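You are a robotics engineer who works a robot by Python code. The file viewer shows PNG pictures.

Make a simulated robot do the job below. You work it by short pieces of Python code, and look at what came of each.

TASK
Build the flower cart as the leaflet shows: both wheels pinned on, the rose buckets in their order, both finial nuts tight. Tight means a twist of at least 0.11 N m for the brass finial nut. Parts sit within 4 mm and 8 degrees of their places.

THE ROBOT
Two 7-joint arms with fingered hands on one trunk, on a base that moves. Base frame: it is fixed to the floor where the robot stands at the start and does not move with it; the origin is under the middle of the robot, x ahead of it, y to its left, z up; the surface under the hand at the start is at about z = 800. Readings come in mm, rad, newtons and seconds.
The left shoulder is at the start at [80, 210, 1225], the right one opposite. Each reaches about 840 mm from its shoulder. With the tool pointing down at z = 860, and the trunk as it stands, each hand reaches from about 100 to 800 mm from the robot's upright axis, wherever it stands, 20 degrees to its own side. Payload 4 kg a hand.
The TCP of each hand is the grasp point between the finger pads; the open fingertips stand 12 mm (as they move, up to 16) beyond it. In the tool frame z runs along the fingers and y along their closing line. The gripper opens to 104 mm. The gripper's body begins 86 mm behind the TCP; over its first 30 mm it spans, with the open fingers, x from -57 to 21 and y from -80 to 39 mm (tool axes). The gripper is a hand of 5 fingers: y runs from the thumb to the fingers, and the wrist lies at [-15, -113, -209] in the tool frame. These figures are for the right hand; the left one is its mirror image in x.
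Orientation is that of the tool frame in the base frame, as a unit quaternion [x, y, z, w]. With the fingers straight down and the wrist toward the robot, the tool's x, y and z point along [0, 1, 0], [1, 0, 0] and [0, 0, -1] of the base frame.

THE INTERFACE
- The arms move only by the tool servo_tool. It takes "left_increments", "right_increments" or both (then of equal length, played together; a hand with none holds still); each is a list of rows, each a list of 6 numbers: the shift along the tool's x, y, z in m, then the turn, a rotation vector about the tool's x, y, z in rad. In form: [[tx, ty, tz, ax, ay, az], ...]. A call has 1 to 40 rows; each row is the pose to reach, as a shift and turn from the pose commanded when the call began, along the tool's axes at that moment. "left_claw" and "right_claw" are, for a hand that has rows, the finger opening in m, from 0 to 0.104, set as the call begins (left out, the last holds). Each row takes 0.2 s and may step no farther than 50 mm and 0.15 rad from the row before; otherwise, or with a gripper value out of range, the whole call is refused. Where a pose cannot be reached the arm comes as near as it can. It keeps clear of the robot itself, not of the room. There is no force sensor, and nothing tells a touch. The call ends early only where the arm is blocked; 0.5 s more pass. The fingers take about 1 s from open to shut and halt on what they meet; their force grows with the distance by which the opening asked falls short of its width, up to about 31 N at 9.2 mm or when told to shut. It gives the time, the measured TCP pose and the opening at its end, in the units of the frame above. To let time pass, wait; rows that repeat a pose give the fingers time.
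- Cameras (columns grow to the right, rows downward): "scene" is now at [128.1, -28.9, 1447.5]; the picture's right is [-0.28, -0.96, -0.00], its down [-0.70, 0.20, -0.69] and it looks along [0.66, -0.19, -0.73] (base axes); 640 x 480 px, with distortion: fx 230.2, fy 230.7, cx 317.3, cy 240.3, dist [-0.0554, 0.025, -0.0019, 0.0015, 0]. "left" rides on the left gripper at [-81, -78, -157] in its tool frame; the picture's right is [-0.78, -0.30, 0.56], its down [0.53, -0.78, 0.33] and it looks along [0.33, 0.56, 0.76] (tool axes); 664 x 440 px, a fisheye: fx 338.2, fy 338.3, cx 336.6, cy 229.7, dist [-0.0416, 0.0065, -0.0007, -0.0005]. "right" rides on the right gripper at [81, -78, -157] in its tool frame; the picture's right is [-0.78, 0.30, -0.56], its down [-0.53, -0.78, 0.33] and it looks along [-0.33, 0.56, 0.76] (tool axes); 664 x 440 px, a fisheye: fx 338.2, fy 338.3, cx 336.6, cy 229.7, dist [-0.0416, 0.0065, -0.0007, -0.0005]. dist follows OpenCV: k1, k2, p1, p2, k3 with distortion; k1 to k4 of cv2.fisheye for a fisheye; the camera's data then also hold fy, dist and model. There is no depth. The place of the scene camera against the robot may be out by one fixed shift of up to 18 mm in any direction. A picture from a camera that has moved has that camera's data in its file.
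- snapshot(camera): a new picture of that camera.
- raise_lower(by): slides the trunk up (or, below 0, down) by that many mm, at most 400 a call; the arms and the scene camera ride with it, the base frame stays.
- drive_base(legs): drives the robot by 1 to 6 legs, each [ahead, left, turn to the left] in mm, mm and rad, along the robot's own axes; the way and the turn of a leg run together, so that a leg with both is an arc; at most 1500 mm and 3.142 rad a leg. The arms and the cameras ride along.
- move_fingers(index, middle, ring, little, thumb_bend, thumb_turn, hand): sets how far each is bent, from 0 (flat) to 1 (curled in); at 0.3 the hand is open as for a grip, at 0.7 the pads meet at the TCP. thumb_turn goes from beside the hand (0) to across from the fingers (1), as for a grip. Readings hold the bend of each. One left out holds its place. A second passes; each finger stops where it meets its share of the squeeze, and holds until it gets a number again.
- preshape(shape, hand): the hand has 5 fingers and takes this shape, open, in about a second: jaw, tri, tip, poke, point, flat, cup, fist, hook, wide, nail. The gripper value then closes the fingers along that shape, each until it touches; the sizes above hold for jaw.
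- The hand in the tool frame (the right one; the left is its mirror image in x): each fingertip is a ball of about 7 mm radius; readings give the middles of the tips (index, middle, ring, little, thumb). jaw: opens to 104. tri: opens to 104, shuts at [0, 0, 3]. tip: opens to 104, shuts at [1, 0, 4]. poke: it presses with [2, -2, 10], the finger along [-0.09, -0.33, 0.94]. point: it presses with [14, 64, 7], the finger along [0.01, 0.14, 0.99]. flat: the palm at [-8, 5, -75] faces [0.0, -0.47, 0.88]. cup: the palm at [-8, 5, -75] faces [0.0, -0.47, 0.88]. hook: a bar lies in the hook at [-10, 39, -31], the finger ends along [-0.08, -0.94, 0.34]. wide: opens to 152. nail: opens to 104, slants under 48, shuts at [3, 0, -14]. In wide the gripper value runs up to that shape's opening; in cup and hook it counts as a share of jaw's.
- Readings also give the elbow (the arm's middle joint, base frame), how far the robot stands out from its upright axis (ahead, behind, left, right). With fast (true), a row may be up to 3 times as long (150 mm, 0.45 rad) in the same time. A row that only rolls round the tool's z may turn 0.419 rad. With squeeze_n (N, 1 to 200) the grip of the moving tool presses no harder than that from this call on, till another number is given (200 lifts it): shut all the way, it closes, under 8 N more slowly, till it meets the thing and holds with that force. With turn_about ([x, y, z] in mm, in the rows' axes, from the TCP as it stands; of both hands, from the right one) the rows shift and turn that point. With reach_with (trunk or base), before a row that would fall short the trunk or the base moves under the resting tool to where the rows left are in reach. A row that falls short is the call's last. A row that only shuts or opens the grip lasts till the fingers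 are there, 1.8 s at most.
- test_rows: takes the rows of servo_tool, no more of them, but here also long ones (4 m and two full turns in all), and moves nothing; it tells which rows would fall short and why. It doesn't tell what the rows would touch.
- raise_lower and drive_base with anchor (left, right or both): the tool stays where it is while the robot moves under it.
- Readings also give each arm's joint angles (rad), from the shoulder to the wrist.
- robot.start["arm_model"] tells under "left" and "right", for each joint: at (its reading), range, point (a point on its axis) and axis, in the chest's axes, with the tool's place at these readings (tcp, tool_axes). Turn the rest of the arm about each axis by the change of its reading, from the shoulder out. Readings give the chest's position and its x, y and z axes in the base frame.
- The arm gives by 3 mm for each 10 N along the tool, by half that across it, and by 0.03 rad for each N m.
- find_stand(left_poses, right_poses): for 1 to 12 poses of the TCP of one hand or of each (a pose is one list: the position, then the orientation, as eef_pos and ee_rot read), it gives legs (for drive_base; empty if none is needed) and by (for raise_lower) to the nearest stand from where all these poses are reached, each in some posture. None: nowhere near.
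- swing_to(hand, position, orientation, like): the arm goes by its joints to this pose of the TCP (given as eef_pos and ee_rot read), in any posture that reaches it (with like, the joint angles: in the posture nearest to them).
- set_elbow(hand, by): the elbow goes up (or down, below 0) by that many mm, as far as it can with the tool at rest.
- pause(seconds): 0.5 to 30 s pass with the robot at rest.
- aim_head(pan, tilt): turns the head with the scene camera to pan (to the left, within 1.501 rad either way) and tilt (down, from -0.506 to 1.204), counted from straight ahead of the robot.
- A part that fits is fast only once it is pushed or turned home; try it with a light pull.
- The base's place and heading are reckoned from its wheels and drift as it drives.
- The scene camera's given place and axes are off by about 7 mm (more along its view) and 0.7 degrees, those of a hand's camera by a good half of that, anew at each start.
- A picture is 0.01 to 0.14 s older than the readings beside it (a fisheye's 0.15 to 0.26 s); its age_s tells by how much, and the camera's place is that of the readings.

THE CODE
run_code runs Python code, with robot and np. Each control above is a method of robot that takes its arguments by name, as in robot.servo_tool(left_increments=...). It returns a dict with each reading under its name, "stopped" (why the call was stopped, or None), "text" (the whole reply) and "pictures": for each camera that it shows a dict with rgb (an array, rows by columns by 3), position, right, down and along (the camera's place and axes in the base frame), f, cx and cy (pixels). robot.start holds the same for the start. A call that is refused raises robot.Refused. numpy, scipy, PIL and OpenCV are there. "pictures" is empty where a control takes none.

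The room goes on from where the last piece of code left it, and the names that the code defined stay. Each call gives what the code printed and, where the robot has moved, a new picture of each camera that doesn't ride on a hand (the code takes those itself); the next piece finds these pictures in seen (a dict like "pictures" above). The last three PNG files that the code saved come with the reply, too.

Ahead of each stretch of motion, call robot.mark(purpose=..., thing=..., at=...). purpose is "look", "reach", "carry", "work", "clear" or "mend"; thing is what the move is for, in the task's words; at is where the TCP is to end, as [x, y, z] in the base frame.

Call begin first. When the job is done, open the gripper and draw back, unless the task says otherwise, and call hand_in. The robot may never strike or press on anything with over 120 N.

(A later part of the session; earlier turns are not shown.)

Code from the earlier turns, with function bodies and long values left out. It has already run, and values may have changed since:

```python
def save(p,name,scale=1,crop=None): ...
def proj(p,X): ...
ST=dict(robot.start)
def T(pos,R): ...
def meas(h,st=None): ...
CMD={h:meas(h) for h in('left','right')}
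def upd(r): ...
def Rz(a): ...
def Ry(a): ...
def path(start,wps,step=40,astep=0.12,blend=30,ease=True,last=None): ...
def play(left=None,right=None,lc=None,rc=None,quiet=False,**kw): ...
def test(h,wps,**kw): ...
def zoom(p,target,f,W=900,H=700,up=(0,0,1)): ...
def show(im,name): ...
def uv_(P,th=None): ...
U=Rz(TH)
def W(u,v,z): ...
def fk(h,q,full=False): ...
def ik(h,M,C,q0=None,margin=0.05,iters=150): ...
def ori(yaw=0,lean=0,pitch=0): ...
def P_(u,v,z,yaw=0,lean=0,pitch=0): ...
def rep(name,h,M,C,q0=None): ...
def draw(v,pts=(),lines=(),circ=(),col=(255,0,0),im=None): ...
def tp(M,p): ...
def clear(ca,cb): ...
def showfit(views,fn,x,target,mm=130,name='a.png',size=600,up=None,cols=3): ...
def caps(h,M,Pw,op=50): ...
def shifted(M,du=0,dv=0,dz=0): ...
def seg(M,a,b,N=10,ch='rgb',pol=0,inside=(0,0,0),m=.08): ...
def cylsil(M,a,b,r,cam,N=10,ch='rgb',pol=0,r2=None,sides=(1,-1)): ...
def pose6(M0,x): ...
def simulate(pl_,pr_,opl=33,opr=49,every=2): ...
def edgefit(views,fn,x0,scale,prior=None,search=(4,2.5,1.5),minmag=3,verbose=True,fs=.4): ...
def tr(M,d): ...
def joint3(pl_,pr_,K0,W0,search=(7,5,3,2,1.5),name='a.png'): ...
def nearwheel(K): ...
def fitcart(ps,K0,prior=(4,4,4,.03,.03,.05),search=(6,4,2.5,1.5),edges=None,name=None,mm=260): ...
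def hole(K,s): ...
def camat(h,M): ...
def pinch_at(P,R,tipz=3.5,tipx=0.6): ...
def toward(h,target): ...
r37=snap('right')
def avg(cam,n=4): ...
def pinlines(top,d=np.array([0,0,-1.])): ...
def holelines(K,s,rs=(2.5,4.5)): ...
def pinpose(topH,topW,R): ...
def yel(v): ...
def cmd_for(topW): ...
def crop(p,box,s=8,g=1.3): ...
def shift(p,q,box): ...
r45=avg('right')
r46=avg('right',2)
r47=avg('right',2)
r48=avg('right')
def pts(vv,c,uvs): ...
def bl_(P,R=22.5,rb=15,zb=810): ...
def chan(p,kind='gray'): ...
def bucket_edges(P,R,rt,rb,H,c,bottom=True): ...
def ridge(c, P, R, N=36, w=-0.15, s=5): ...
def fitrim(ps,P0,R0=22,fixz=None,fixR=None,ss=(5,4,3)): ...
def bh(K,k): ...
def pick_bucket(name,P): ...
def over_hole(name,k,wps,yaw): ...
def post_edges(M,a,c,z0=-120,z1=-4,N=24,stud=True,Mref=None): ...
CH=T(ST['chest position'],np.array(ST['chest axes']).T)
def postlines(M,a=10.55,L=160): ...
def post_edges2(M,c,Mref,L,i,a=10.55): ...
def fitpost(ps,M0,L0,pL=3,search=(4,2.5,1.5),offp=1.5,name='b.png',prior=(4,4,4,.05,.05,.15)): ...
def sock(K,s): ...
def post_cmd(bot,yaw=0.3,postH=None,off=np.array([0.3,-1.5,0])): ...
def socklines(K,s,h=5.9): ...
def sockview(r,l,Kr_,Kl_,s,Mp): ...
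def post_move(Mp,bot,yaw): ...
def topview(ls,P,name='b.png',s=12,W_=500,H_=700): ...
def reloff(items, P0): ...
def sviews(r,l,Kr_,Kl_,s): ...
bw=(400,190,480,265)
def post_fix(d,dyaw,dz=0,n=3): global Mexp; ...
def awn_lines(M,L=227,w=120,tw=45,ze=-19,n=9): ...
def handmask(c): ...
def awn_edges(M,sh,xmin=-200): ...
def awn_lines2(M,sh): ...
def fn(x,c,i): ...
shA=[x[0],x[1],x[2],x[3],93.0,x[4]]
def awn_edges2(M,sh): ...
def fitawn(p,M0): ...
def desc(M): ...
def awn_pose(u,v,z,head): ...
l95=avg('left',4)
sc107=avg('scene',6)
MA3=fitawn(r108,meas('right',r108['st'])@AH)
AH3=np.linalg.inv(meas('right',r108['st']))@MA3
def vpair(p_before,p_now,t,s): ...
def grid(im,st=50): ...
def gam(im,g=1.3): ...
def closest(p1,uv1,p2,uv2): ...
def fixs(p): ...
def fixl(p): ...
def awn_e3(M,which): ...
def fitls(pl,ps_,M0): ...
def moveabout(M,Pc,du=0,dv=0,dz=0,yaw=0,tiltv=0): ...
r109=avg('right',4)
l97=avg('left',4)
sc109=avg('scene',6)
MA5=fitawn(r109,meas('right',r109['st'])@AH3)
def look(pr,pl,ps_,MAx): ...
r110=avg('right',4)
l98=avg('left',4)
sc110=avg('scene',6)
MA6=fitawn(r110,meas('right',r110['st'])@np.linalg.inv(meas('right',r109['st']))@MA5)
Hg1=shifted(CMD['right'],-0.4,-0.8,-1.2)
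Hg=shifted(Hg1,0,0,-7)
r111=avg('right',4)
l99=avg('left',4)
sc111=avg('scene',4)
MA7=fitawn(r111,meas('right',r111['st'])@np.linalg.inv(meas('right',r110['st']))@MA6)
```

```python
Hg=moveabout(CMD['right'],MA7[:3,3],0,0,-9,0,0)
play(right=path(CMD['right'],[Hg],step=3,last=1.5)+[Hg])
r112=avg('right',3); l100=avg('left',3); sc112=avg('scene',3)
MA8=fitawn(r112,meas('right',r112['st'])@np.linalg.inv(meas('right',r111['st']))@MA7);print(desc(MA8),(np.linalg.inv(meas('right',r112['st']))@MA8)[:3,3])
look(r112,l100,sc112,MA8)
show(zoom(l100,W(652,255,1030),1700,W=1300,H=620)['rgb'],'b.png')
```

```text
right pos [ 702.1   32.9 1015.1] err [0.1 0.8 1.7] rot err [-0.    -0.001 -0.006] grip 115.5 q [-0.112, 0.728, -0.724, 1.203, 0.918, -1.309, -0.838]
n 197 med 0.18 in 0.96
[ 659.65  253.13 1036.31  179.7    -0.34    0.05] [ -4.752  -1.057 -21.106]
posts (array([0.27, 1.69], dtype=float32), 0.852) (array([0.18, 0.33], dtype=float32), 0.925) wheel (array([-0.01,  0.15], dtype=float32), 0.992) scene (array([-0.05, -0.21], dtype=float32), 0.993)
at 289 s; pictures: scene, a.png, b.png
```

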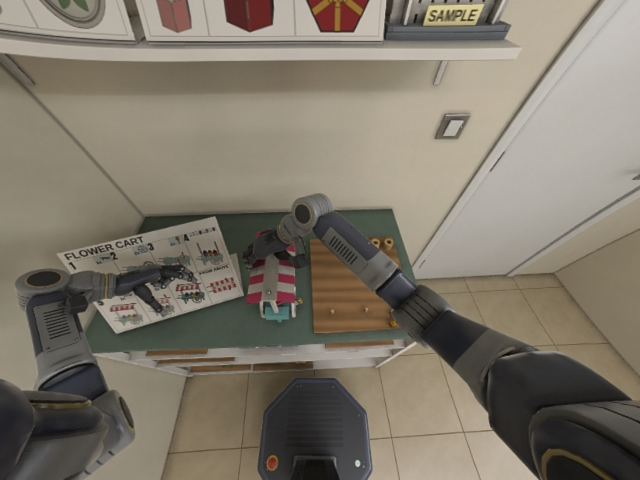

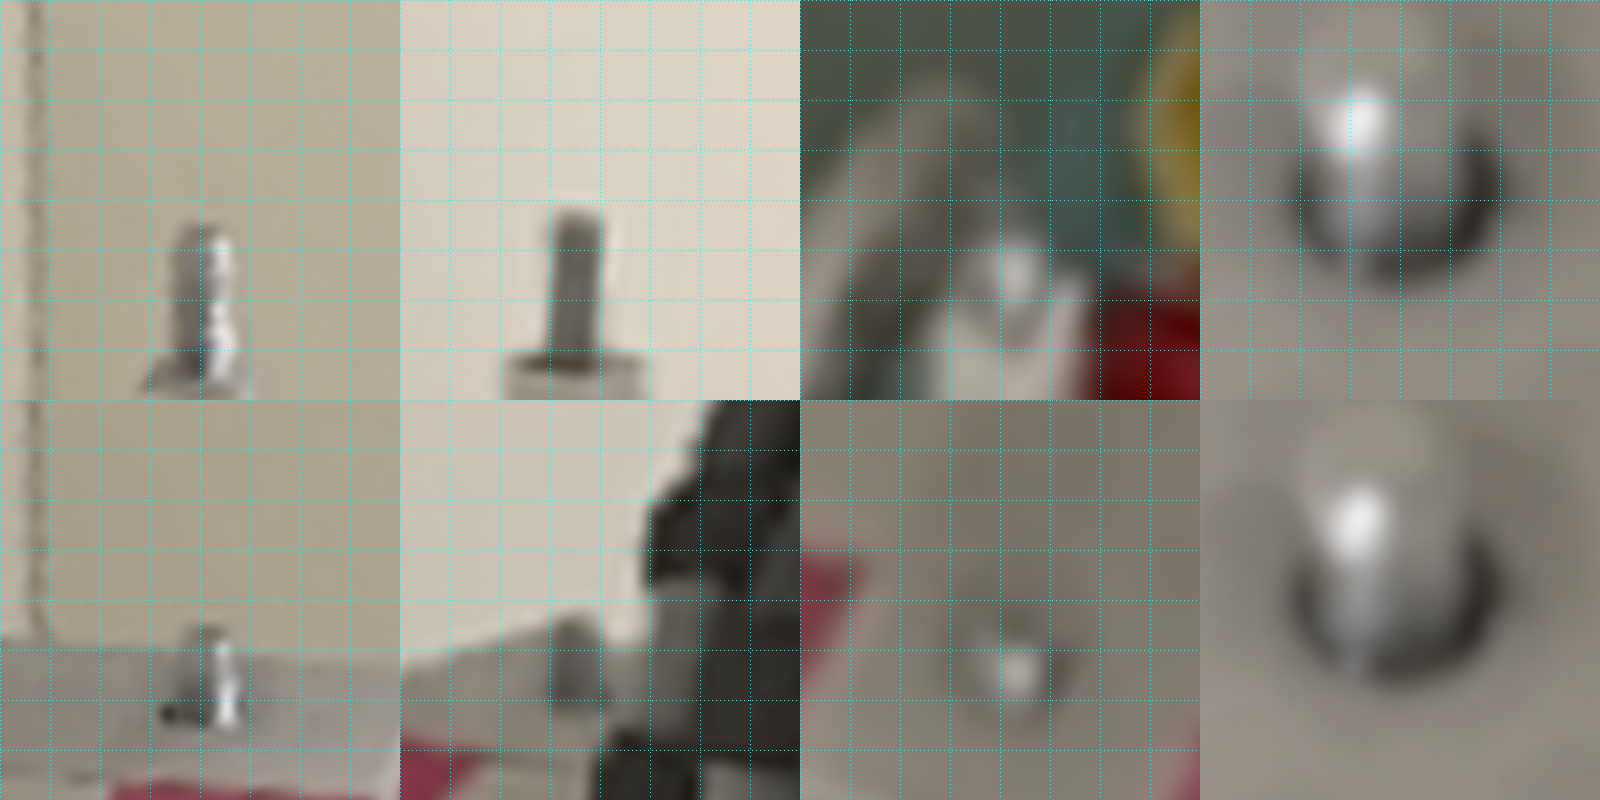

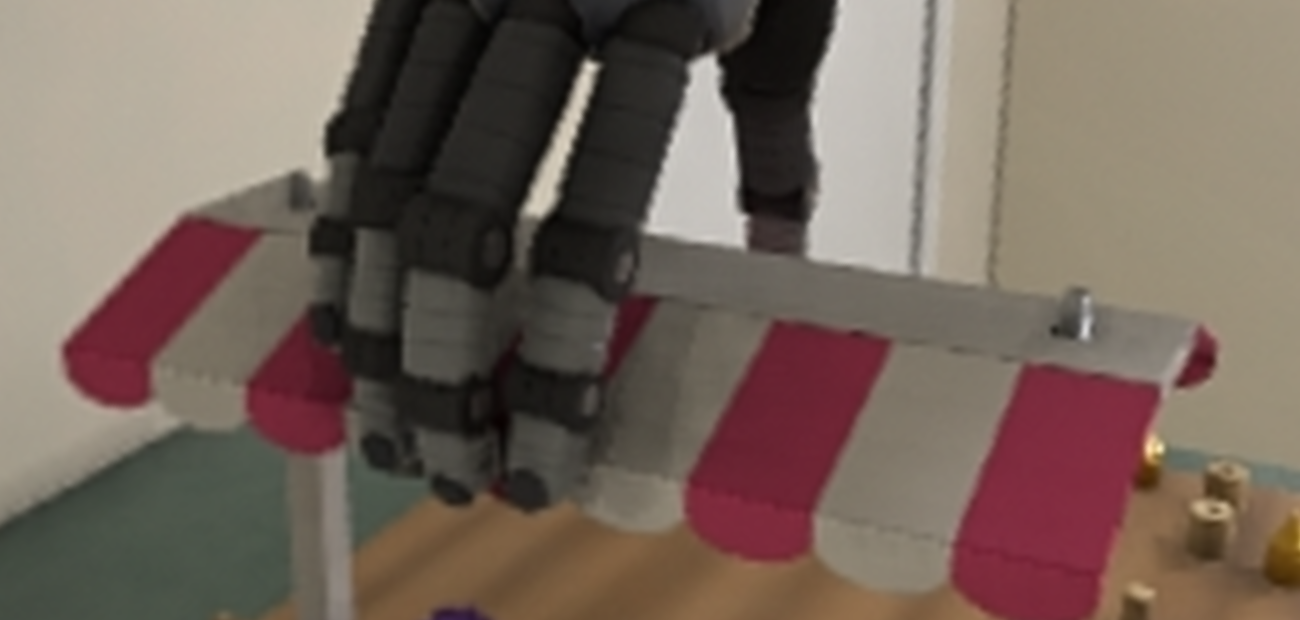

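```python
NUT=[W(613.6,-180.7,826),W(539.4,-115.9,826)]
c=[]
for k,p in list(globals().items()):
    if isinstance(p,dict) and 'rgb' in p and p.get('model')=='fisheye' and k[0] in 'rl' and k[1:].isdigit():
        for j,N in enumerate(NUT):
            d=N-np.array(p['position']);n=np.linalg.norm(d)
            if d@p['along']/n>0.6 and p.get('stand',0)==1:
                q=proj(p,N)
                if 10<q[0]<650 and 10<q[1]<430:
                    px=p['rgb'][int(q[1]),int(q[0])].astype(int)
                    if px[0]-px[2]>40: c.append((round(n),k,j))
c.sort();print(c[:24])
ims=[gam(zoom(globals()[k],NUT[j],n*7,W=350,H=350)['rgb']) for n,k,j in c[:12]]
while len(ims)<12: ims.append(np.zeros((350,350,3),np.uint8))
show(np.vstack([np.hstack(ims[i:i+4]) for i in (0,4,8)]),'a.png')
print(ST['stands out'],ST['trunk travel left (down, up)'],ST["right joints allow a turn about the tool's z of"])
print(robot.start['arm_model']['right'])
```

```text
[(193, 'r47', 1), (195, 'r46', 1), (207, 'r36', 1), (224, 'r45', 1), (226, 'r48', 1), (229, 'r35', 1), (230, 'r36', 0), (251, 'r33', 1), (251, 'r34', 1), (251, 'r37', 1), (252, 'r35', 0), (271, 'r37', 0), (282, 'r45', 0), (283, 'r48', 0), (299, 'r33', 0), (299, 'r34', 0), (400, 'r42', 1), (402, 'r41', 1), (402, 'r43', 1), (429, 'r1', 0), (429, 'r1', 1), (429, 'r2', 0), (429, 'r2', 1), (563, 'r74', 1)]
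[518.0, 270.0, 610.0, 280.0] [-760.0, 80.0] [3.142, -1.222]
{'at': [0.81577, 0.95819, -0.43284, 1.83801, 0.67387, -1.97798, 0.07418], 'range': [[-1.8675, 1.8675], [-1.15192, 2.16421], [-2.56563, 2.56563], [0.03491, 2.56563], [-2.86234, 2.86234], [-2.00713, 2.00713], [-3.00197, 3.00197]], 'point': [[76.4, -208.6, 70.5], [76.6, -208.7, 0.5], [127.2, -262.3, -51.0], [232.1, -385.8, -186.2], [264.7, -367.2, -95.6], [364.6, -353.1, 81.7], [406.9, -353.1, 26.0]], 'axis': [[0.0027, -0.0011, -1.0], [-0.7283, -0.6853, -0.0013], [0.5623, -0.5965, -0.5728], [-0.4967, -0.7974, 0.3427], [0.4893, 0.0689, 0.8694], [0.0591, -0.9972, 0.0457], [0.6052, -0.0006, -0.7961]], 'slides': [False, False, False, False, False, False, False], 'tcp': [478.9, -338.3, -127.0], 'tool_axes': [[-0.0001, 1.0, -0.0008], [1.0, 0.0001, 0.0043], [0.0043, -0.0008, -1.0]]}
at 289 s; pictures: a.png
```

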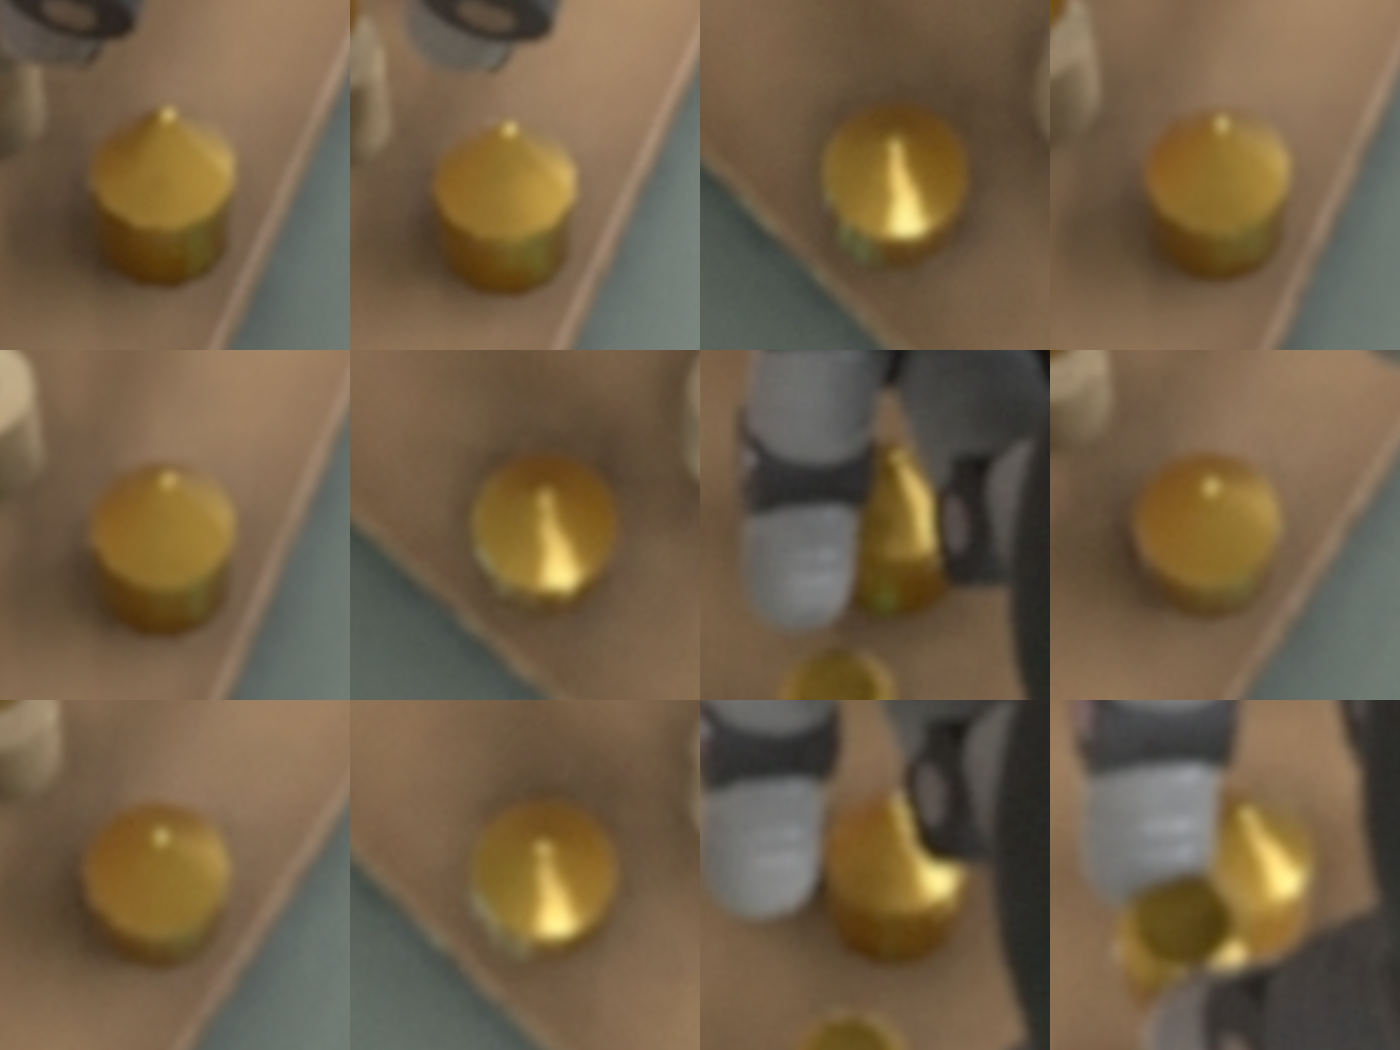

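```python
CH=T(np.array(ST['chest position'],float),np.array(ST['chest axes'],float).T) if False else CH
print(CH.round(3),ST['chest position'],ST['chest axes'])
q=np.array(ST['right_joint angles']);print((CH@fk('right',q))[:3,3] if True else '',ST['right_eef_pos'])
def sweep(u,v,z,C,q0,y0=60):
    out={}
    q,e,Pw=ik('right',P_(u,v,z,y0),C,q0,iters=80);qs=q
    for sg in (1,-1):
        q=qs;y=y0
        while abs(y-y0)<300:
            q2,e,Pw=ik('right',P_(u,v,z,y+10*sg),C,q,margin=0.05,iters=26)
            if e[0]>1.5 or e[1]>0.01 or np.abs(q2-q).max()>0.7: break
            q=q2;y+=10*sg
        out[sg]=y
    return out[-1],out[1]
for d in ((0,0,0),(0,0,-60),(0,0,60),(30,0,0),(0,100,0),(30,100,0),(0,180,0),(30,180,0)):
    C=shifted(CH,*d);print(d,'front',sweep(566,254,1052,C,q),'rear',sweep(752,253,1052,C,q))
```

```text
[[   0.935    0.356    0.003  237.1  ]
 [  -0.356    0.935    0.      78.3  ]
 [  -0.002   -0.001    1.    1381.2  ]
 [   0.       0.       0.       1.   ]] [237.3, 78.7, 1385.3] [[0.9347, -0.3555, -0.0017], [0.3555, 0.9347, -0.0012], [0.002, 0.0006, 1.0]]
[ 700.562   34.711 1013.754] [702.1, 32.9, 1015.1]
(0, 0, 0) front (-140, 240) rear (-60, 110)
(0, 0, -60) front (-90, 240) rear (-60, 110)
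(0, 0, 60) front (-130, 230) rear (-50, 100)
(30, 0, 0) front (-140, 250) rear (-70, 120)
(0, 100, 0) front (-170, 250) rear (-90, 130)
(30, 100, 0) front (-20, 260) rear (-110, 150)
(0, 180, 0) front (-30, 250) rear (-120, 140)
(30, 180, 0) front (-30, 260) rear (-150, 170)
at 289 s; pictures: none, as the robot has not moved
```

```python
CH=T(np.array(ST['chest position'],float),np.array(ST['chest axes'],float).T)
def nut_edges(M,c,R=10.5,h=15,H=31,base=True):
    E=cylsil(M,(0,0,1.5),(0,0,h-1.5),R,c,8)
    cl=tp(np.linalg.inv(M),c['position']);a0=np.arctan2(cl[1],cl[0]);Rm=M[:3,:3]
    def arc(z,t,r=R):
        n=np.c_[np.cos(t),np.sin(t),0*t];P=n*r+[0,0,z];return (P@Rm.T+M[:3,3],(P-n)@Rm.T+M[:3,3],np.c_[-np.sin(t),np.cos(t),0*t]@Rm.T,'rgb',0)
    if base: E.append(arc(0,a0+np.linspace(-1.3,1.3,16)))
    E.append(arc(h,a0+np.linspace(-1.9,1.9,24)))
    return E
vs=[r47,r46,r45,r48,r37]
def fn(x,c,i): return nut_edges(T(W(x[2+2*i],x[3+2*i],810),U),c,x[0],x[1])
x0=np.r_[10.5,15,np.tile([539.4,-115.9],len(vs))]
for i,c in enumerate(vs):
    pass
x,_=edgefit(vs,fn,x0,[.3,.5]+[1]*(2*len(vs)),search=(5,4,2.5,1.5));print(x)
showfit(vs,fn,x,NUT[1],mm=60,size=420,up=(0,0,1))
```

```text
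n 242 med 0.18 in 0.84
[  10.109   16.357  541.354 -115.869  541.839 -113.929  540.615 -115.933  540.892 -115.012  541.835 -117.128]
at 289 s; pictures: a.png
```

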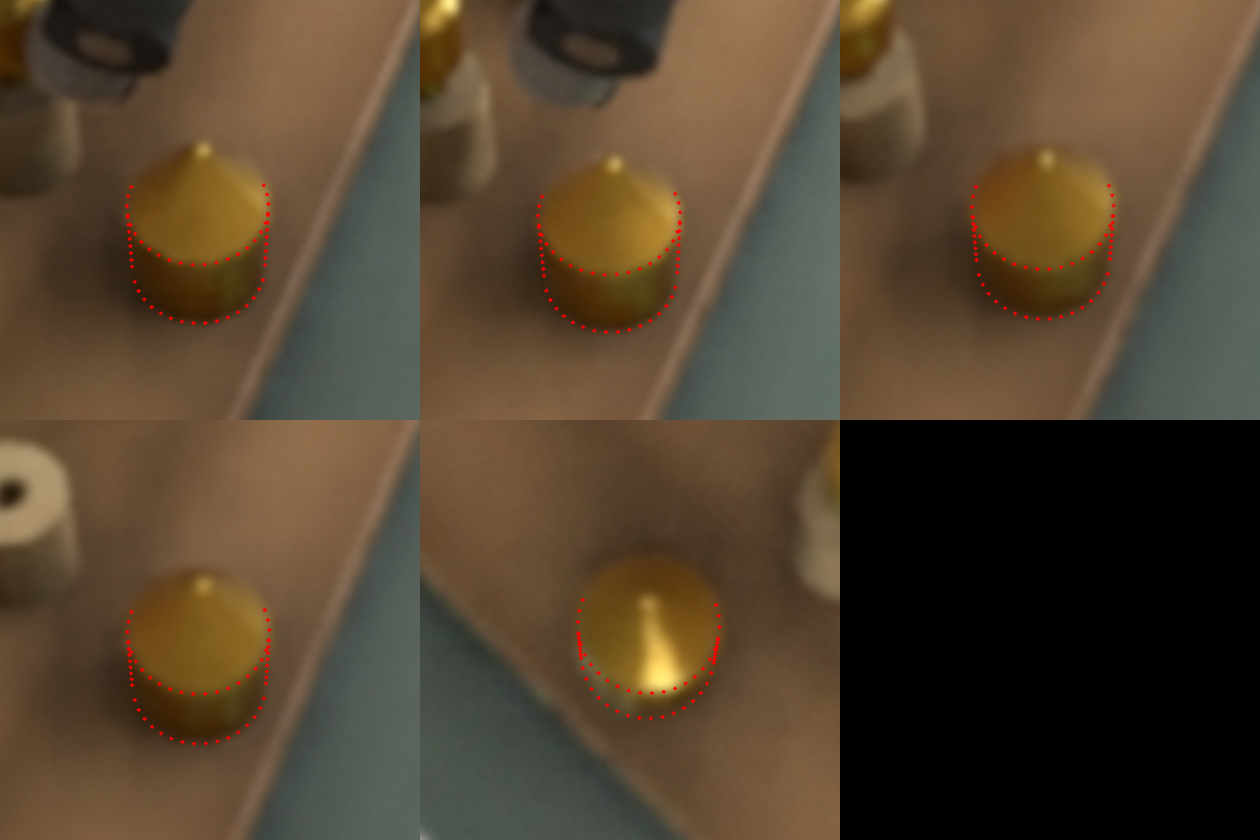

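```python
print((U.T@ori(0,-80,0)).round(2))
LH=P_(561,255,960,0,-80,0)
LPRE=shifted(LH,0,85,15)
ql=np.array(ST['left_joint angles'])
for nm,M in (('pre',LPRE),('hold',LH),('pre-20',P_(540,335,975,-20,-80,0)),('hold-20',P_(561,255,960,-20,-80,0))): rep(nm,'left',M,CH,ql)
print(test('left',[LPRE,LH]))
RN=P_(541.2,-115.6,865,90)
wr=[shifted(CMD['right'],0,0,62),P_(610,90,1060,90),P_(545,-105,930,90),RN]
print(test('right',wr+[shifted(RN,0,0,-41)]))
pl_=path(CMD['left'],[LPRE],step=30,astep=0.1);pr_=path(CMD['right'],wr,step=40,blend=40)
simulate(pl_,pr_,50,70,every=2)
for y in (200,150,90,0,-60,-100,-130):
    q,e,Pw=ik('right',P_(566,254,1052,y),CH,q if y!=200 else ST['right_joint angles'],iters=80);q2,e2,P2=ik('left',LH,CH,ql,iters=80)
    print(y,q.round(2),round(e[0]),clear(caps('left',LH,P2,10),caps('right',P_(566,254,1052,y),Pw,18)),uv_(Pw[3]).round())
```

```text
[[-0.    1.   -0.  ]
 [ 0.17 -0.   -0.98]
 [-0.98  0.   -0.17]]
pre         l err 0 0.00 q [ 0.93 -0.05 -0.02  1.26  1.36 -1.72 -0.51] elb [ 262.  330. 1087.] wr [447. 549. 997.]
hold        l err 0 0.00 q [ 0.8  -0.22 -0.12  1.33  1.43 -1.48 -0.56] elb [ 222.  301. 1097.] wr [447. 464. 982.]
pre-20      l err 0 0.00 q [ 1.24  0.14 -0.53  1.08  1.36 -1.89 -0.55] elb [ 285.  385. 1086.] wr [505. 570. 997.]
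hold-20     l err 0 0.00 q [ 1.03  0.05 -0.52  1.12  1.39 -1.67 -0.54] elb [ 275.  360. 1085.] wr [526. 490. 982.]
every row is in reach
left fingertips at the last pose, as now bent (base frame): [[663.0, 44.0, 965.0], [664.0, 47.0, 948.0], [626.0, 125.0, 943.0], [627.0, 133.0, 932.0], [562.0, 80.0, 957.0]]
every row is in reach
right fingertips at the last pose, as now bent (base frame): [[491.0, -217.0, 825.0], [507.0, -222.0, 823.0], [522.0, -228.0, 826.0], [535.0, -240.0, 844.0], [455.0, -344.0, 826.0]]
0 e 0 0 clr 112 ('f2', 'f2') Lq [ 1.4  0.5 -0.7  1.2  1.3 -1.8 -1. ] Rq [-0.1  0.8 -0.7  1.2  0.9 -1.4 -0.8] Rwr [ 667.  141. 1249.] Rcam [ 572.  176. 1195.]
2 e 0 0 clr 136 ('f2', 'f2') Lq [ 1.4  0.4 -0.7  1.2  1.3 -1.8 -0.9] Rq [ 0.   0.7 -0.7  1.4  1.  -1.5 -0.8] Rwr [ 656.  100. 1281.] Rcam [ 561.  135. 1228.]
4 e 0 0 clr 183 ('f2', 'f2') Lq [ 1.5  0.3 -0.7  1.2  1.3 -1.8 -0.8] Rq [ 0.2  0.6 -0.7  1.6  1.  -1.6 -0.9] Rwr [ 637.   22. 1274.] Rcam [ 541.   58. 1221.]
6 e 0 0 clr 225 ('f2', 'f2') Lq [ 1.5  0.2 -0.7  1.2  1.3 -1.8 -0.7] Rq [ 0.5  0.4 -0.7  1.7  0.9 -1.8 -1.1] Rwr [ 616.  -49. 1251.] Rcam [ 520.  -14. 1199.]
8 e 0 0 clr 261 ('f2', 'f2') Lq [ 1.5  0.1 -0.7  1.2  1.3 -1.8 -0.6] Rq [ 0.7  0.3 -0.7  1.7  0.9 -1.8 -1.4] Rwr [ 595. -114. 1209.] Rcam [ 499.  -78. 1157.]
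10 e 0 0 clr 307 ('f2', 'f1') Lq [ 1.6 -0.  -0.6  1.3  1.3 -1.8 -0.5] Rq [ 0.9  0.2 -0.6  1.6  0.8 -1.9 -1.7] Rwr [ 574. -178. 1166.] Rcam [ 478. -142. 1114.]
12 e 0 0 clr 317 ('up', 'up') Lq [ 1.6 -0.1 -0.6  1.3  1.3 -1.8 -0.5] Rq [ 1.   0.2 -0.6  1.4  0.7 -1.8 -1.9] Rwr [ 559. -221. 1113.] Rcam [ 463. -186. 1061.]
14 e 0 0 clr 317 ('up', 'up') Lq [ 1.6 -0.1 -0.6  1.3  1.3 -1.8 -0.5] Rq [ 1.   0.2 -0.6  1.3  0.7 -1.7 -2. ] Rwr [ 556. -229. 1074.] Rcam [ 460. -194. 1022.]
200 [-0.46  1.33 -1.55  0.64  1.83 -1.88 -2.4 ] 0 (np.float64(63.16032497917101), 'f1', 'th2') [ 542.   39. 1313.]
150 [-0.11  1.17 -1.37  1.03  1.78 -1.52 -1.58] 0 (np.float64(56.75396668907767), 'th', 'f2') [ 544.  -62. 1266.]
90 [ 0.22  0.97 -1.43  1.58  1.19 -1.08 -0.37] 0 (np.float64(54.16184272100874), 'f1', 'f2') [ 500. -145. 1214.]
0 [-0.26  0.69 -1.16  1.67 -0.01 -1.81  1.33] 0 (np.float64(61.336087329977246), 'f1', 'f2') [ 452.  -40. 1149.]
-60 [-1.62  0.98  1.09  1.15 -1.48 -1.73  1.58] 0 (np.float64(27.99999564440199), 'up', 'fore') [ 249.  182. 1211.]
-100 [-1.4   1.32  1.57  0.77 -1.87 -1.83  2.29] 0 (np.float64(23.77567528084488), 'up', 'up') [ 311.  226. 1311.]
-130 [-1.2   1.38  1.7   0.61 -1.77 -1.95  2.79] 0 (np.float64(59.709075421584515), 'f1', 'th2') [ 367.  217. 1330.]
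at 289 s; pictures: scene
```

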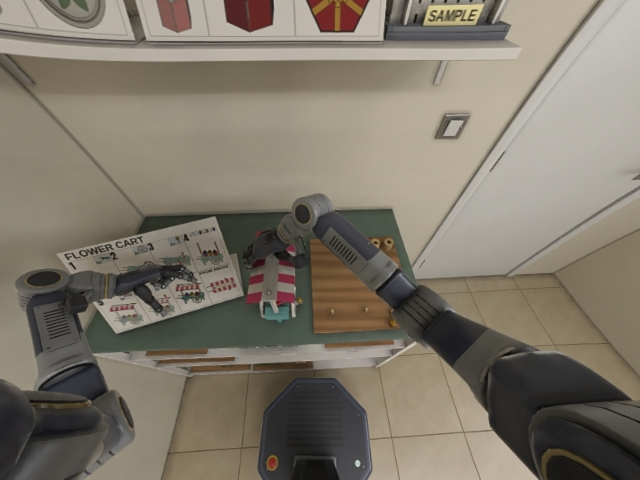

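```python
up=shifted(CMD['right'],0,0,62)
robot.mark(purpose='clear',thing='awning',at=list(map(float,up[:3,3])))
play(right=[CMD['right']]*2+path(CMD['right'],[up],step=25),rc=142)
l101=avg('left',3); r113=avg('right',3); sc113=avg('scene',6)
save(l101,'a.png',1.5);save(r113,'b.png',1.5)
print('posts',shift(l100,l101,(352,115,380,140)),shift(l100,l101,(485,145,520,185)),'wheel',shift(l95,l101,bw),'awning',shift(l100,l101,(470,65,545,135)))
```

```text
right pos [ 701.8   33.6 1074.3] err [-0.2  1.5 -1.1] rot err [-0.     0.001 -0.006] grip 142.8 q [-0.117, 0.812, -0.695, 1.29, 0.939, -1.438, -0.738]
posts (array([ 0.06, -0.11], dtype=float32), 0.982) (array([-0.01, -0.06], dtype=float32), 0.986) wheel (array([0.07, 0.07], dtype=float32), 0.994) awning (array([-0.19,  0.02], dtype=float32), 0.983)
at 291 s; pictures: scene, a.png, b.png
```

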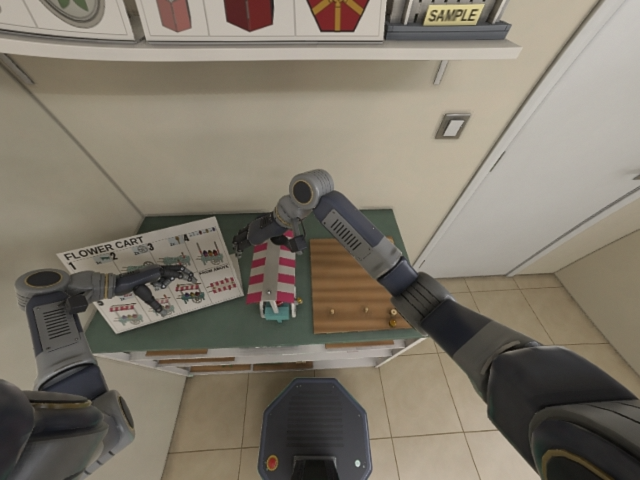

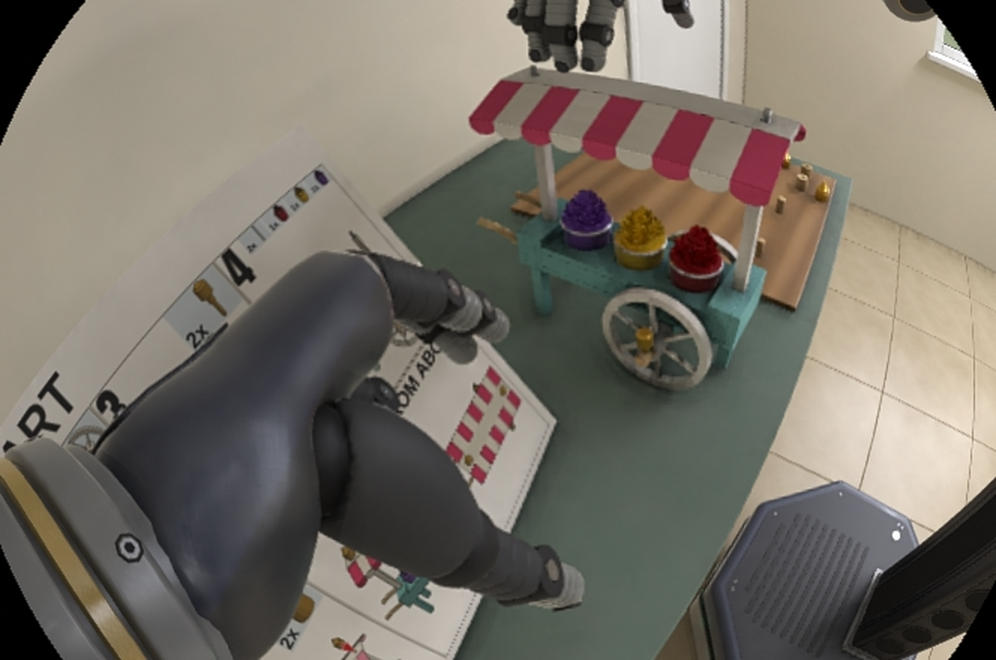

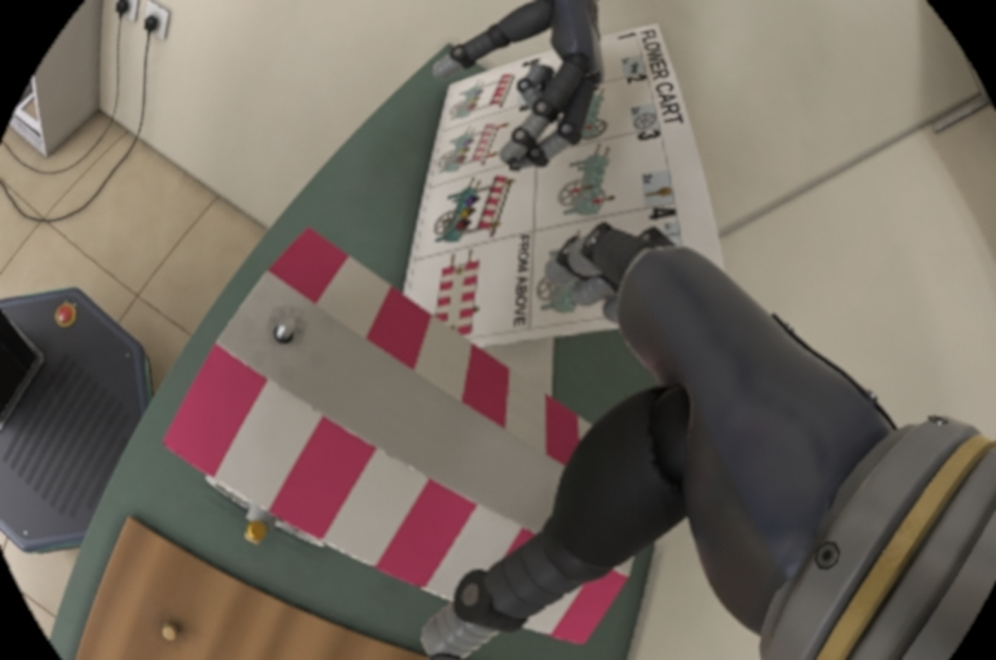

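```python
robot.mark(purpose='reach',thing='finial nut',at=list(map(float,W(541.2,-115.6,824))))
upd(robot.preshape(shape='tri',hand='right'));upd(robot.preshape(shape='tip',hand='left'))
LPRE=shifted(LH,0,55,8)
RN=P_(538.7,-115.6,862,90)
pr_=path(CMD['right'],[P_(620,130,1065,90),P_(545,-100,930,90),RN],step=40,blend=50)
pl_=path(CMD['left'],[P_(565,380,975,-8,-72,2),LPRE],step=28,astep=0.1,blend=40)
print(len(pr_),len(pl_))
play(left=pl_+[LPRE],right=pr_+[RN],lc=40,rc=36)
r114=avg('right',3); l102=avg('left',3)
save(l102,'a.png',1.5);save(r114,'b.png',1.5)
print(ST['left_fingertips'],ST['right_fingertips'])
```

```text
14 13
left pos [630.4 119.6 964.6] err [ 0.   3.7 -3.4] rot err [-0.003 -0.002 -0.005] grip 40.4 q [1.515, -0.127, -0.559, 1.265, 1.272, -1.735, -0.555]
right pos [ 472.4 -280.6  861.9] err [-1.7  0.  -0.1] rot err [ 0.002 -0.002 -0.002] grip 35.3 q [0.939, 0.173, -0.541, 1.309, 0.672, -1.742, -2.007]
[[-0.2, 27.0, 4.6], [8.7, -4.1, -46.1], [24.3, -6.8, -54.9], [36.1, -7.7, -62.4], [-0.1, -27.5, 2.2]] [[8.4, 25.7, 4.0], [-8.2, 25.4, 3.3], [-24.2, -7.1, -54.9], [-35.9, -8.8, -62.5], [-0.3, -26.3, 2.9]]
at 297 s; pictures: scene, a.png, b.png
```

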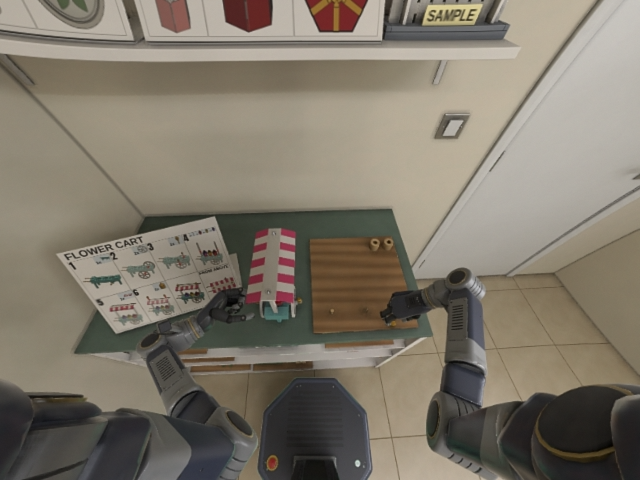

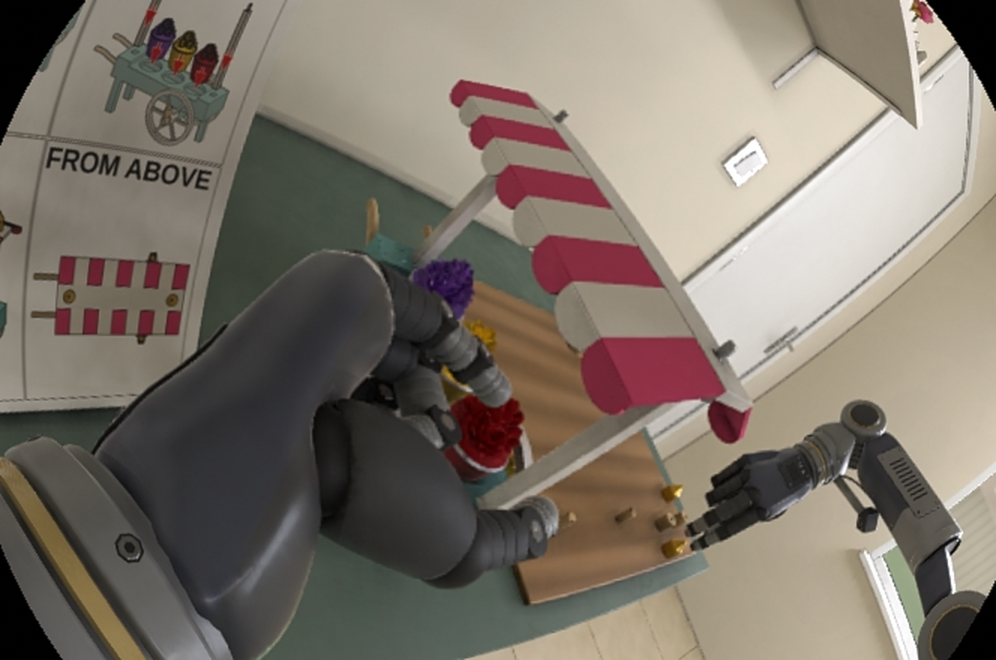

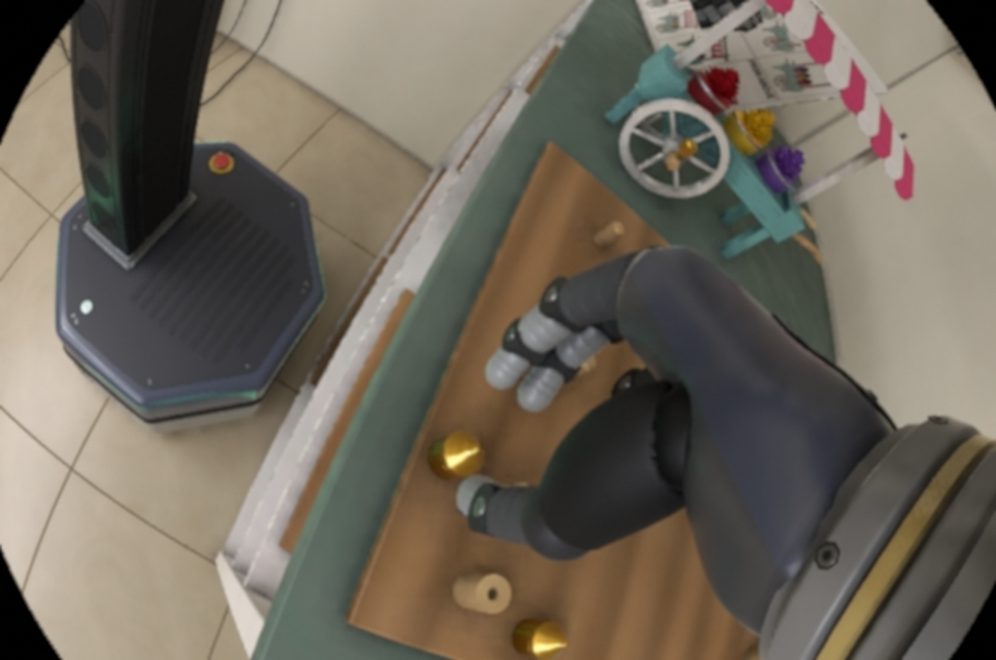

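```python
def fitnut(c,P0,name=None,base=True,fixz=True):
    def fn(x,c,i): return nut_edges(T(P0+W(x[0],x[1],0 if fixz else x[2]),U),c,10.1,16.2,base=base)
    x,_=edgefit([c],fn,np.zeros(2 if fixz else 3),[1]*(2 if fixz else 3),search=(6,4,2.5,1.5))
    P=P0+W(x[0],x[1],0 if fixz else x[2])
    if name: showfit([c],fn,x,P+[0,0,12],mm=70,size=500,up=(0,0,1),name=name)
    return P
N1=fitnut(r114,W(541.2,-115.6,810),'a.png');N0=fitnut(r114,W(614.5,-180.5,810),'b.png');print(uv_(N1),uv_(N0))
print(uv_(meas('right')[:3,3]),uv_(meas('left')[:3,3]))
v=zoom(l102,W(600,255,990),900,W=1100,H=900)
im=draw(v,lines=[[W(561+a,255+b,897),W(561+a,255+b,1031)] for a,b in ((5.25,5.25),(-5.25,5.25),(-5.25,-5.25))],pts=[W(561,255,1046.5),W(747,253.5,1046.5)]+[tp(meas('left'),t) for t in ST['left_fingertips']])
show(im,'c.png')
```

```text
n 46 med 0.24 in 0.85
n 42 med 0.26 in 0.93
[ 540.299 -115.895  810.   ] [ 615.46 -182.41  810.  ]
[ 537.037 -116.144  861.9  ] [559.838 313.512 964.6  ]
at 297 s; pictures: a.png, b.png, c.png
```

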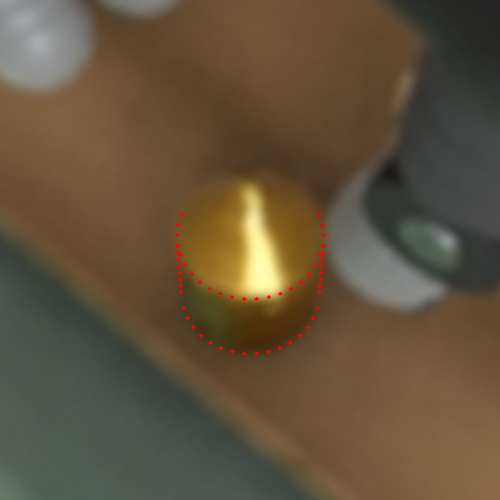

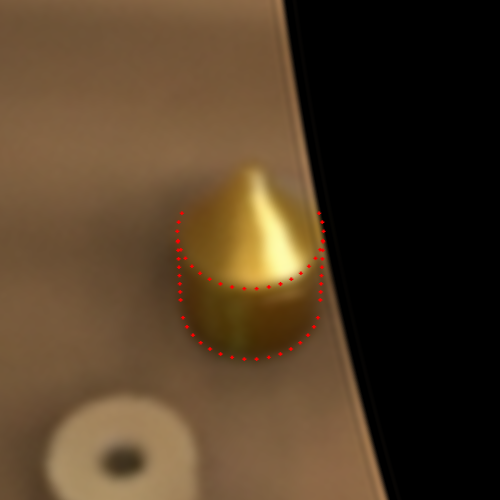

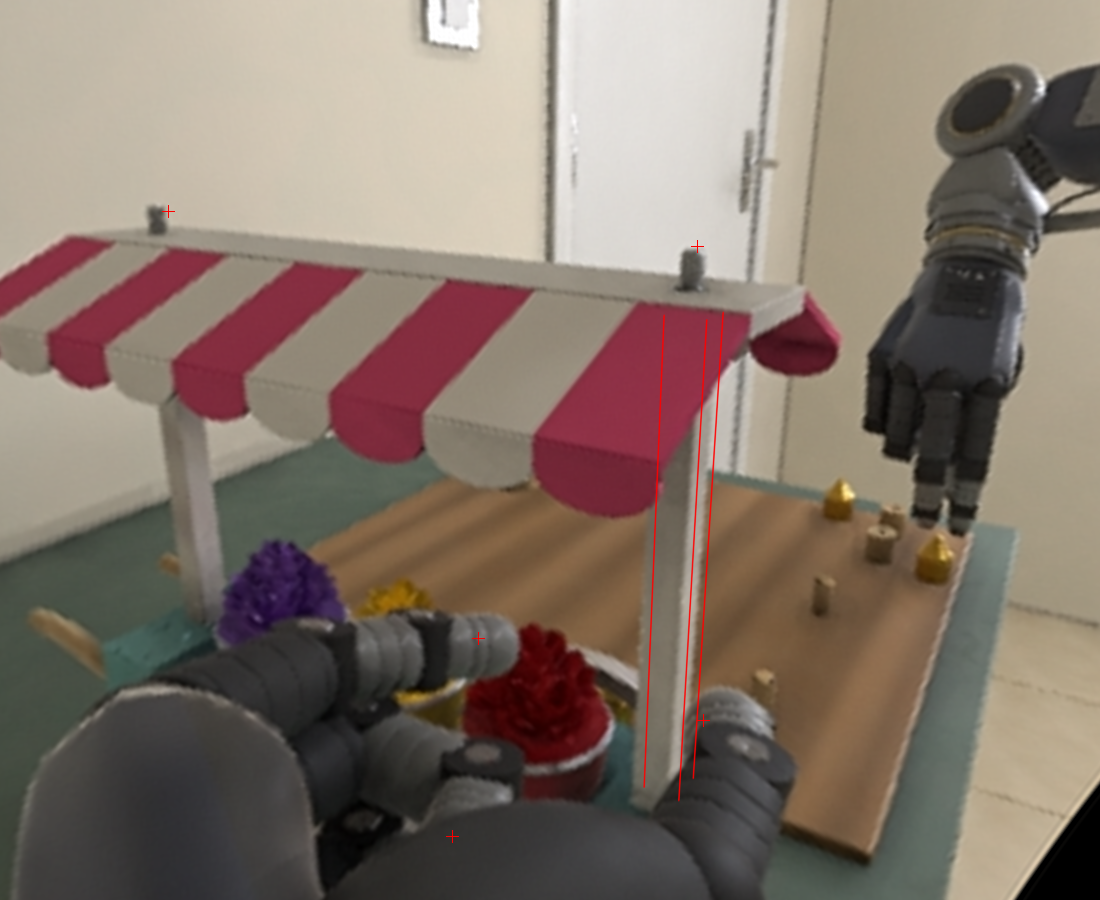

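```python
def awn_eL(M):
    L,w,tw,ze,hx,hr=shA;E=[];xs=np.linspace(-L/2,L/2,10);s=-1
    for i in range(0,9): E.append(seg(M,(xs[i],s*w/2,ze),(xs[i],s*tw/2,0),8,inside=(1,0,0),m=.12))
    for i in (0,2,4,6,8): E.append(seg(M,(xs[i],s*tw/2,0),(xs[i+1],s*tw/2,0),6,inside=(0,-s,0),m=.15))
    E.append(seg(M,(-60,tw/2,0),(60,tw/2,0),14,inside=(0,-1,0)))
    E.append(seg(M,(L/2,-w/2,ze),(L/2,-tw/2,0),8,inside=(-1,0,0)))
    return E
def fitawnL(p,M0,search=(5,3,2,1.5)):
    y,_=edgefit([p],lambda y,c,i:awn_eL(pose6(M0,y)),np.zeros(6),[1,1,1,.01,.01,.01],search=search,prior=[20,20,20,.02,.05,.05]);return pose6(M0,y)
AL=fitawnL(l102,awn_pose(657,254.5,1037,179.5));print(desc(AL),uv_(tp(AL,[93,0,0])),uv_(tp(AL,[-93,0,0])))
v=zoom(l102,W(620,255,1010),1100,W=1300,H=800)
F0=uv_(tp(AL,[93,0,0]))
show(draw(v,lines=awn_lines2(AL,shA)+[[W(F0[0]+a,F0[1]+b,897),W(F0[0]+a,F0[1]+b,1031)] for a,b in ((5.25,5.25),(-5.25,5.25),(-5.25,-5.25))],col=(0,255,255)),'a.png')
```

```text
n 118 med 0.1 in 0.98
[ 651.93  259.12 1038.47  178.98   -0.64   -0.45] [ 558.949  260.772 1037.436] [ 744.908  257.472 1039.501]
at 297 s; pictures: a.png
```

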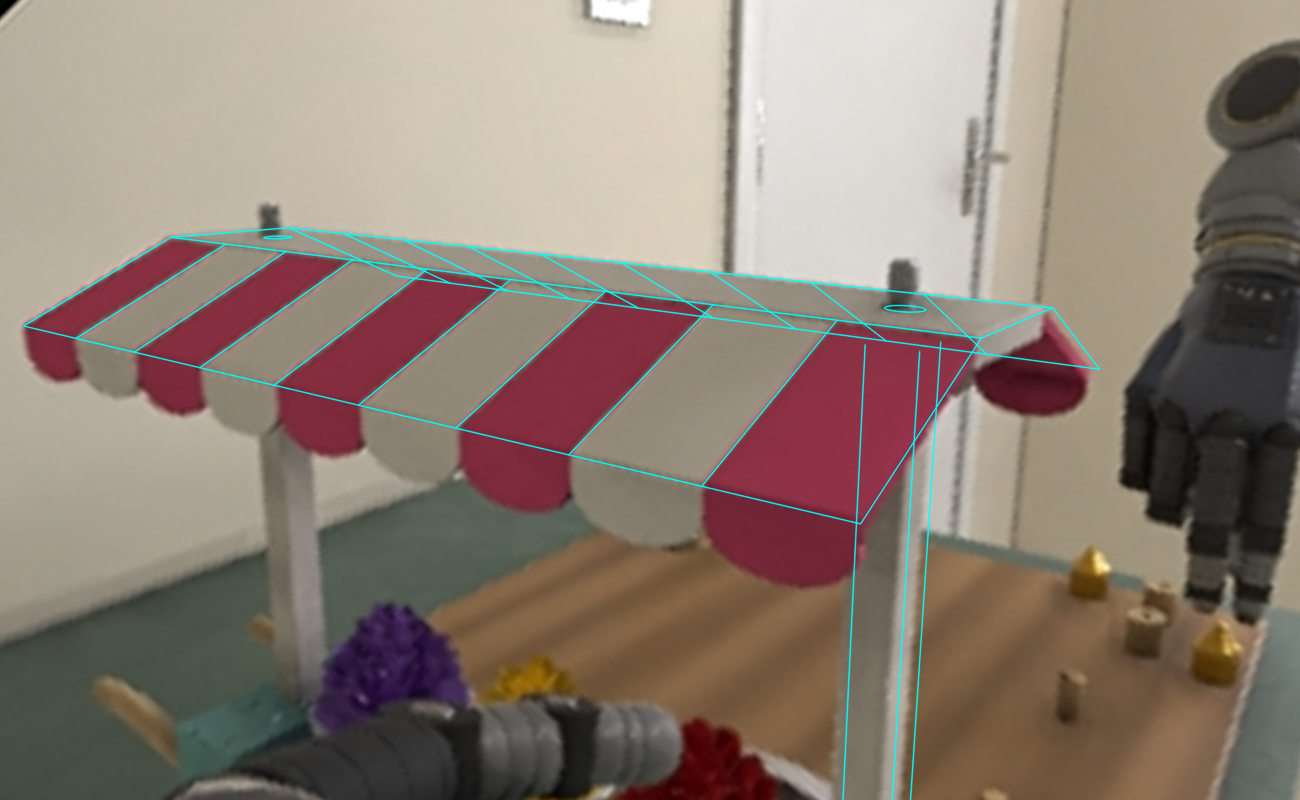

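```python
LT=toward('left',P_(561.5,262,960,-1,-80,0))
RT=toward('right',P_(540.3,-116.7,824,90))
pl_=path(CMD['left'],[LT],step=16,last=4);pr_=path(CMD['right'],[shifted(RT,0,0,22),RT],step=14,last=4,blend=8)
play(left=pl_+[LT],right=pr_+[RT],lc=30)
r115=avg('right',3); l103=avg('left',3)
print(uv_(meas('right')[:3,3]),uv_(meas('left')[:3,3]))
N1=fitnut(r115,N1);print(uv_(N1),tp(np.linalg.inv(meas('right')),N1))
AL=fitawnL(l103,AL);print(desc(AL),uv_(tp(AL,[93,0,0])),uv_(tp(AL,[-93,0,0])))
F0=uv_(tp(AL,[93,0,0]))
v=zoom(l103,W(570,255,990),900,W=900,H=900)
a=draw(v,lines=awn_lines2(AL,shA)+[[W(F0[0]+a,F0[1]+b,897),W(F0[0]+a,F0[1]+b,1031)] for a,b in ((5.25,5.25),(-5.25,5.25),(-5.25,-5.25))],circ=[(tp(meas('left'),ST['left_fingertips'][i]),7) for i in (0,4)],col=(0,255,255))
show(a,'a.png')
v=zoom(r115,N1+[0,0,10],1500,W=700,H=700)
show(draw(v,circ=[(tp(meas('right'),ST['right_fingertips'][i]),7) for i in (0,1,4)],col=(0,255,255)),'b.png')
```

```text
left pos [615.8  68.8 961.4] err [ 0.2  2.3 -2. ] rot err [-0.001 -0.001 -0.001] grip 28.1 q [1.468, -0.25, -0.56, 1.321, 1.222, -1.667, -0.586]
right pos [ 476.8 -280.9  824.8] err [-0.3  1.3  0.7] rot err [ 0.003 -0.005 -0.005] grip 35.3 q [0.906, 0.201, -0.545, 1.155, 0.686, -1.625, -2.063]
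[ 541.305 -115.031  824.8  ] [562.117 260.705 961.4  ]
n 51 med 0.31 in 0.69
[ 539.089 -115.921  810.   ] [ 2.238 -0.928 14.794]
n 115 med 0.12 in 0.93
[ 648.45  258.73 1040.76  178.73   -0.47   -0.45] [ 555.477  260.793 1039.994] [ 741.425  256.671 1041.533]
at 299 s; pictures: scene, a.png, b.png
```

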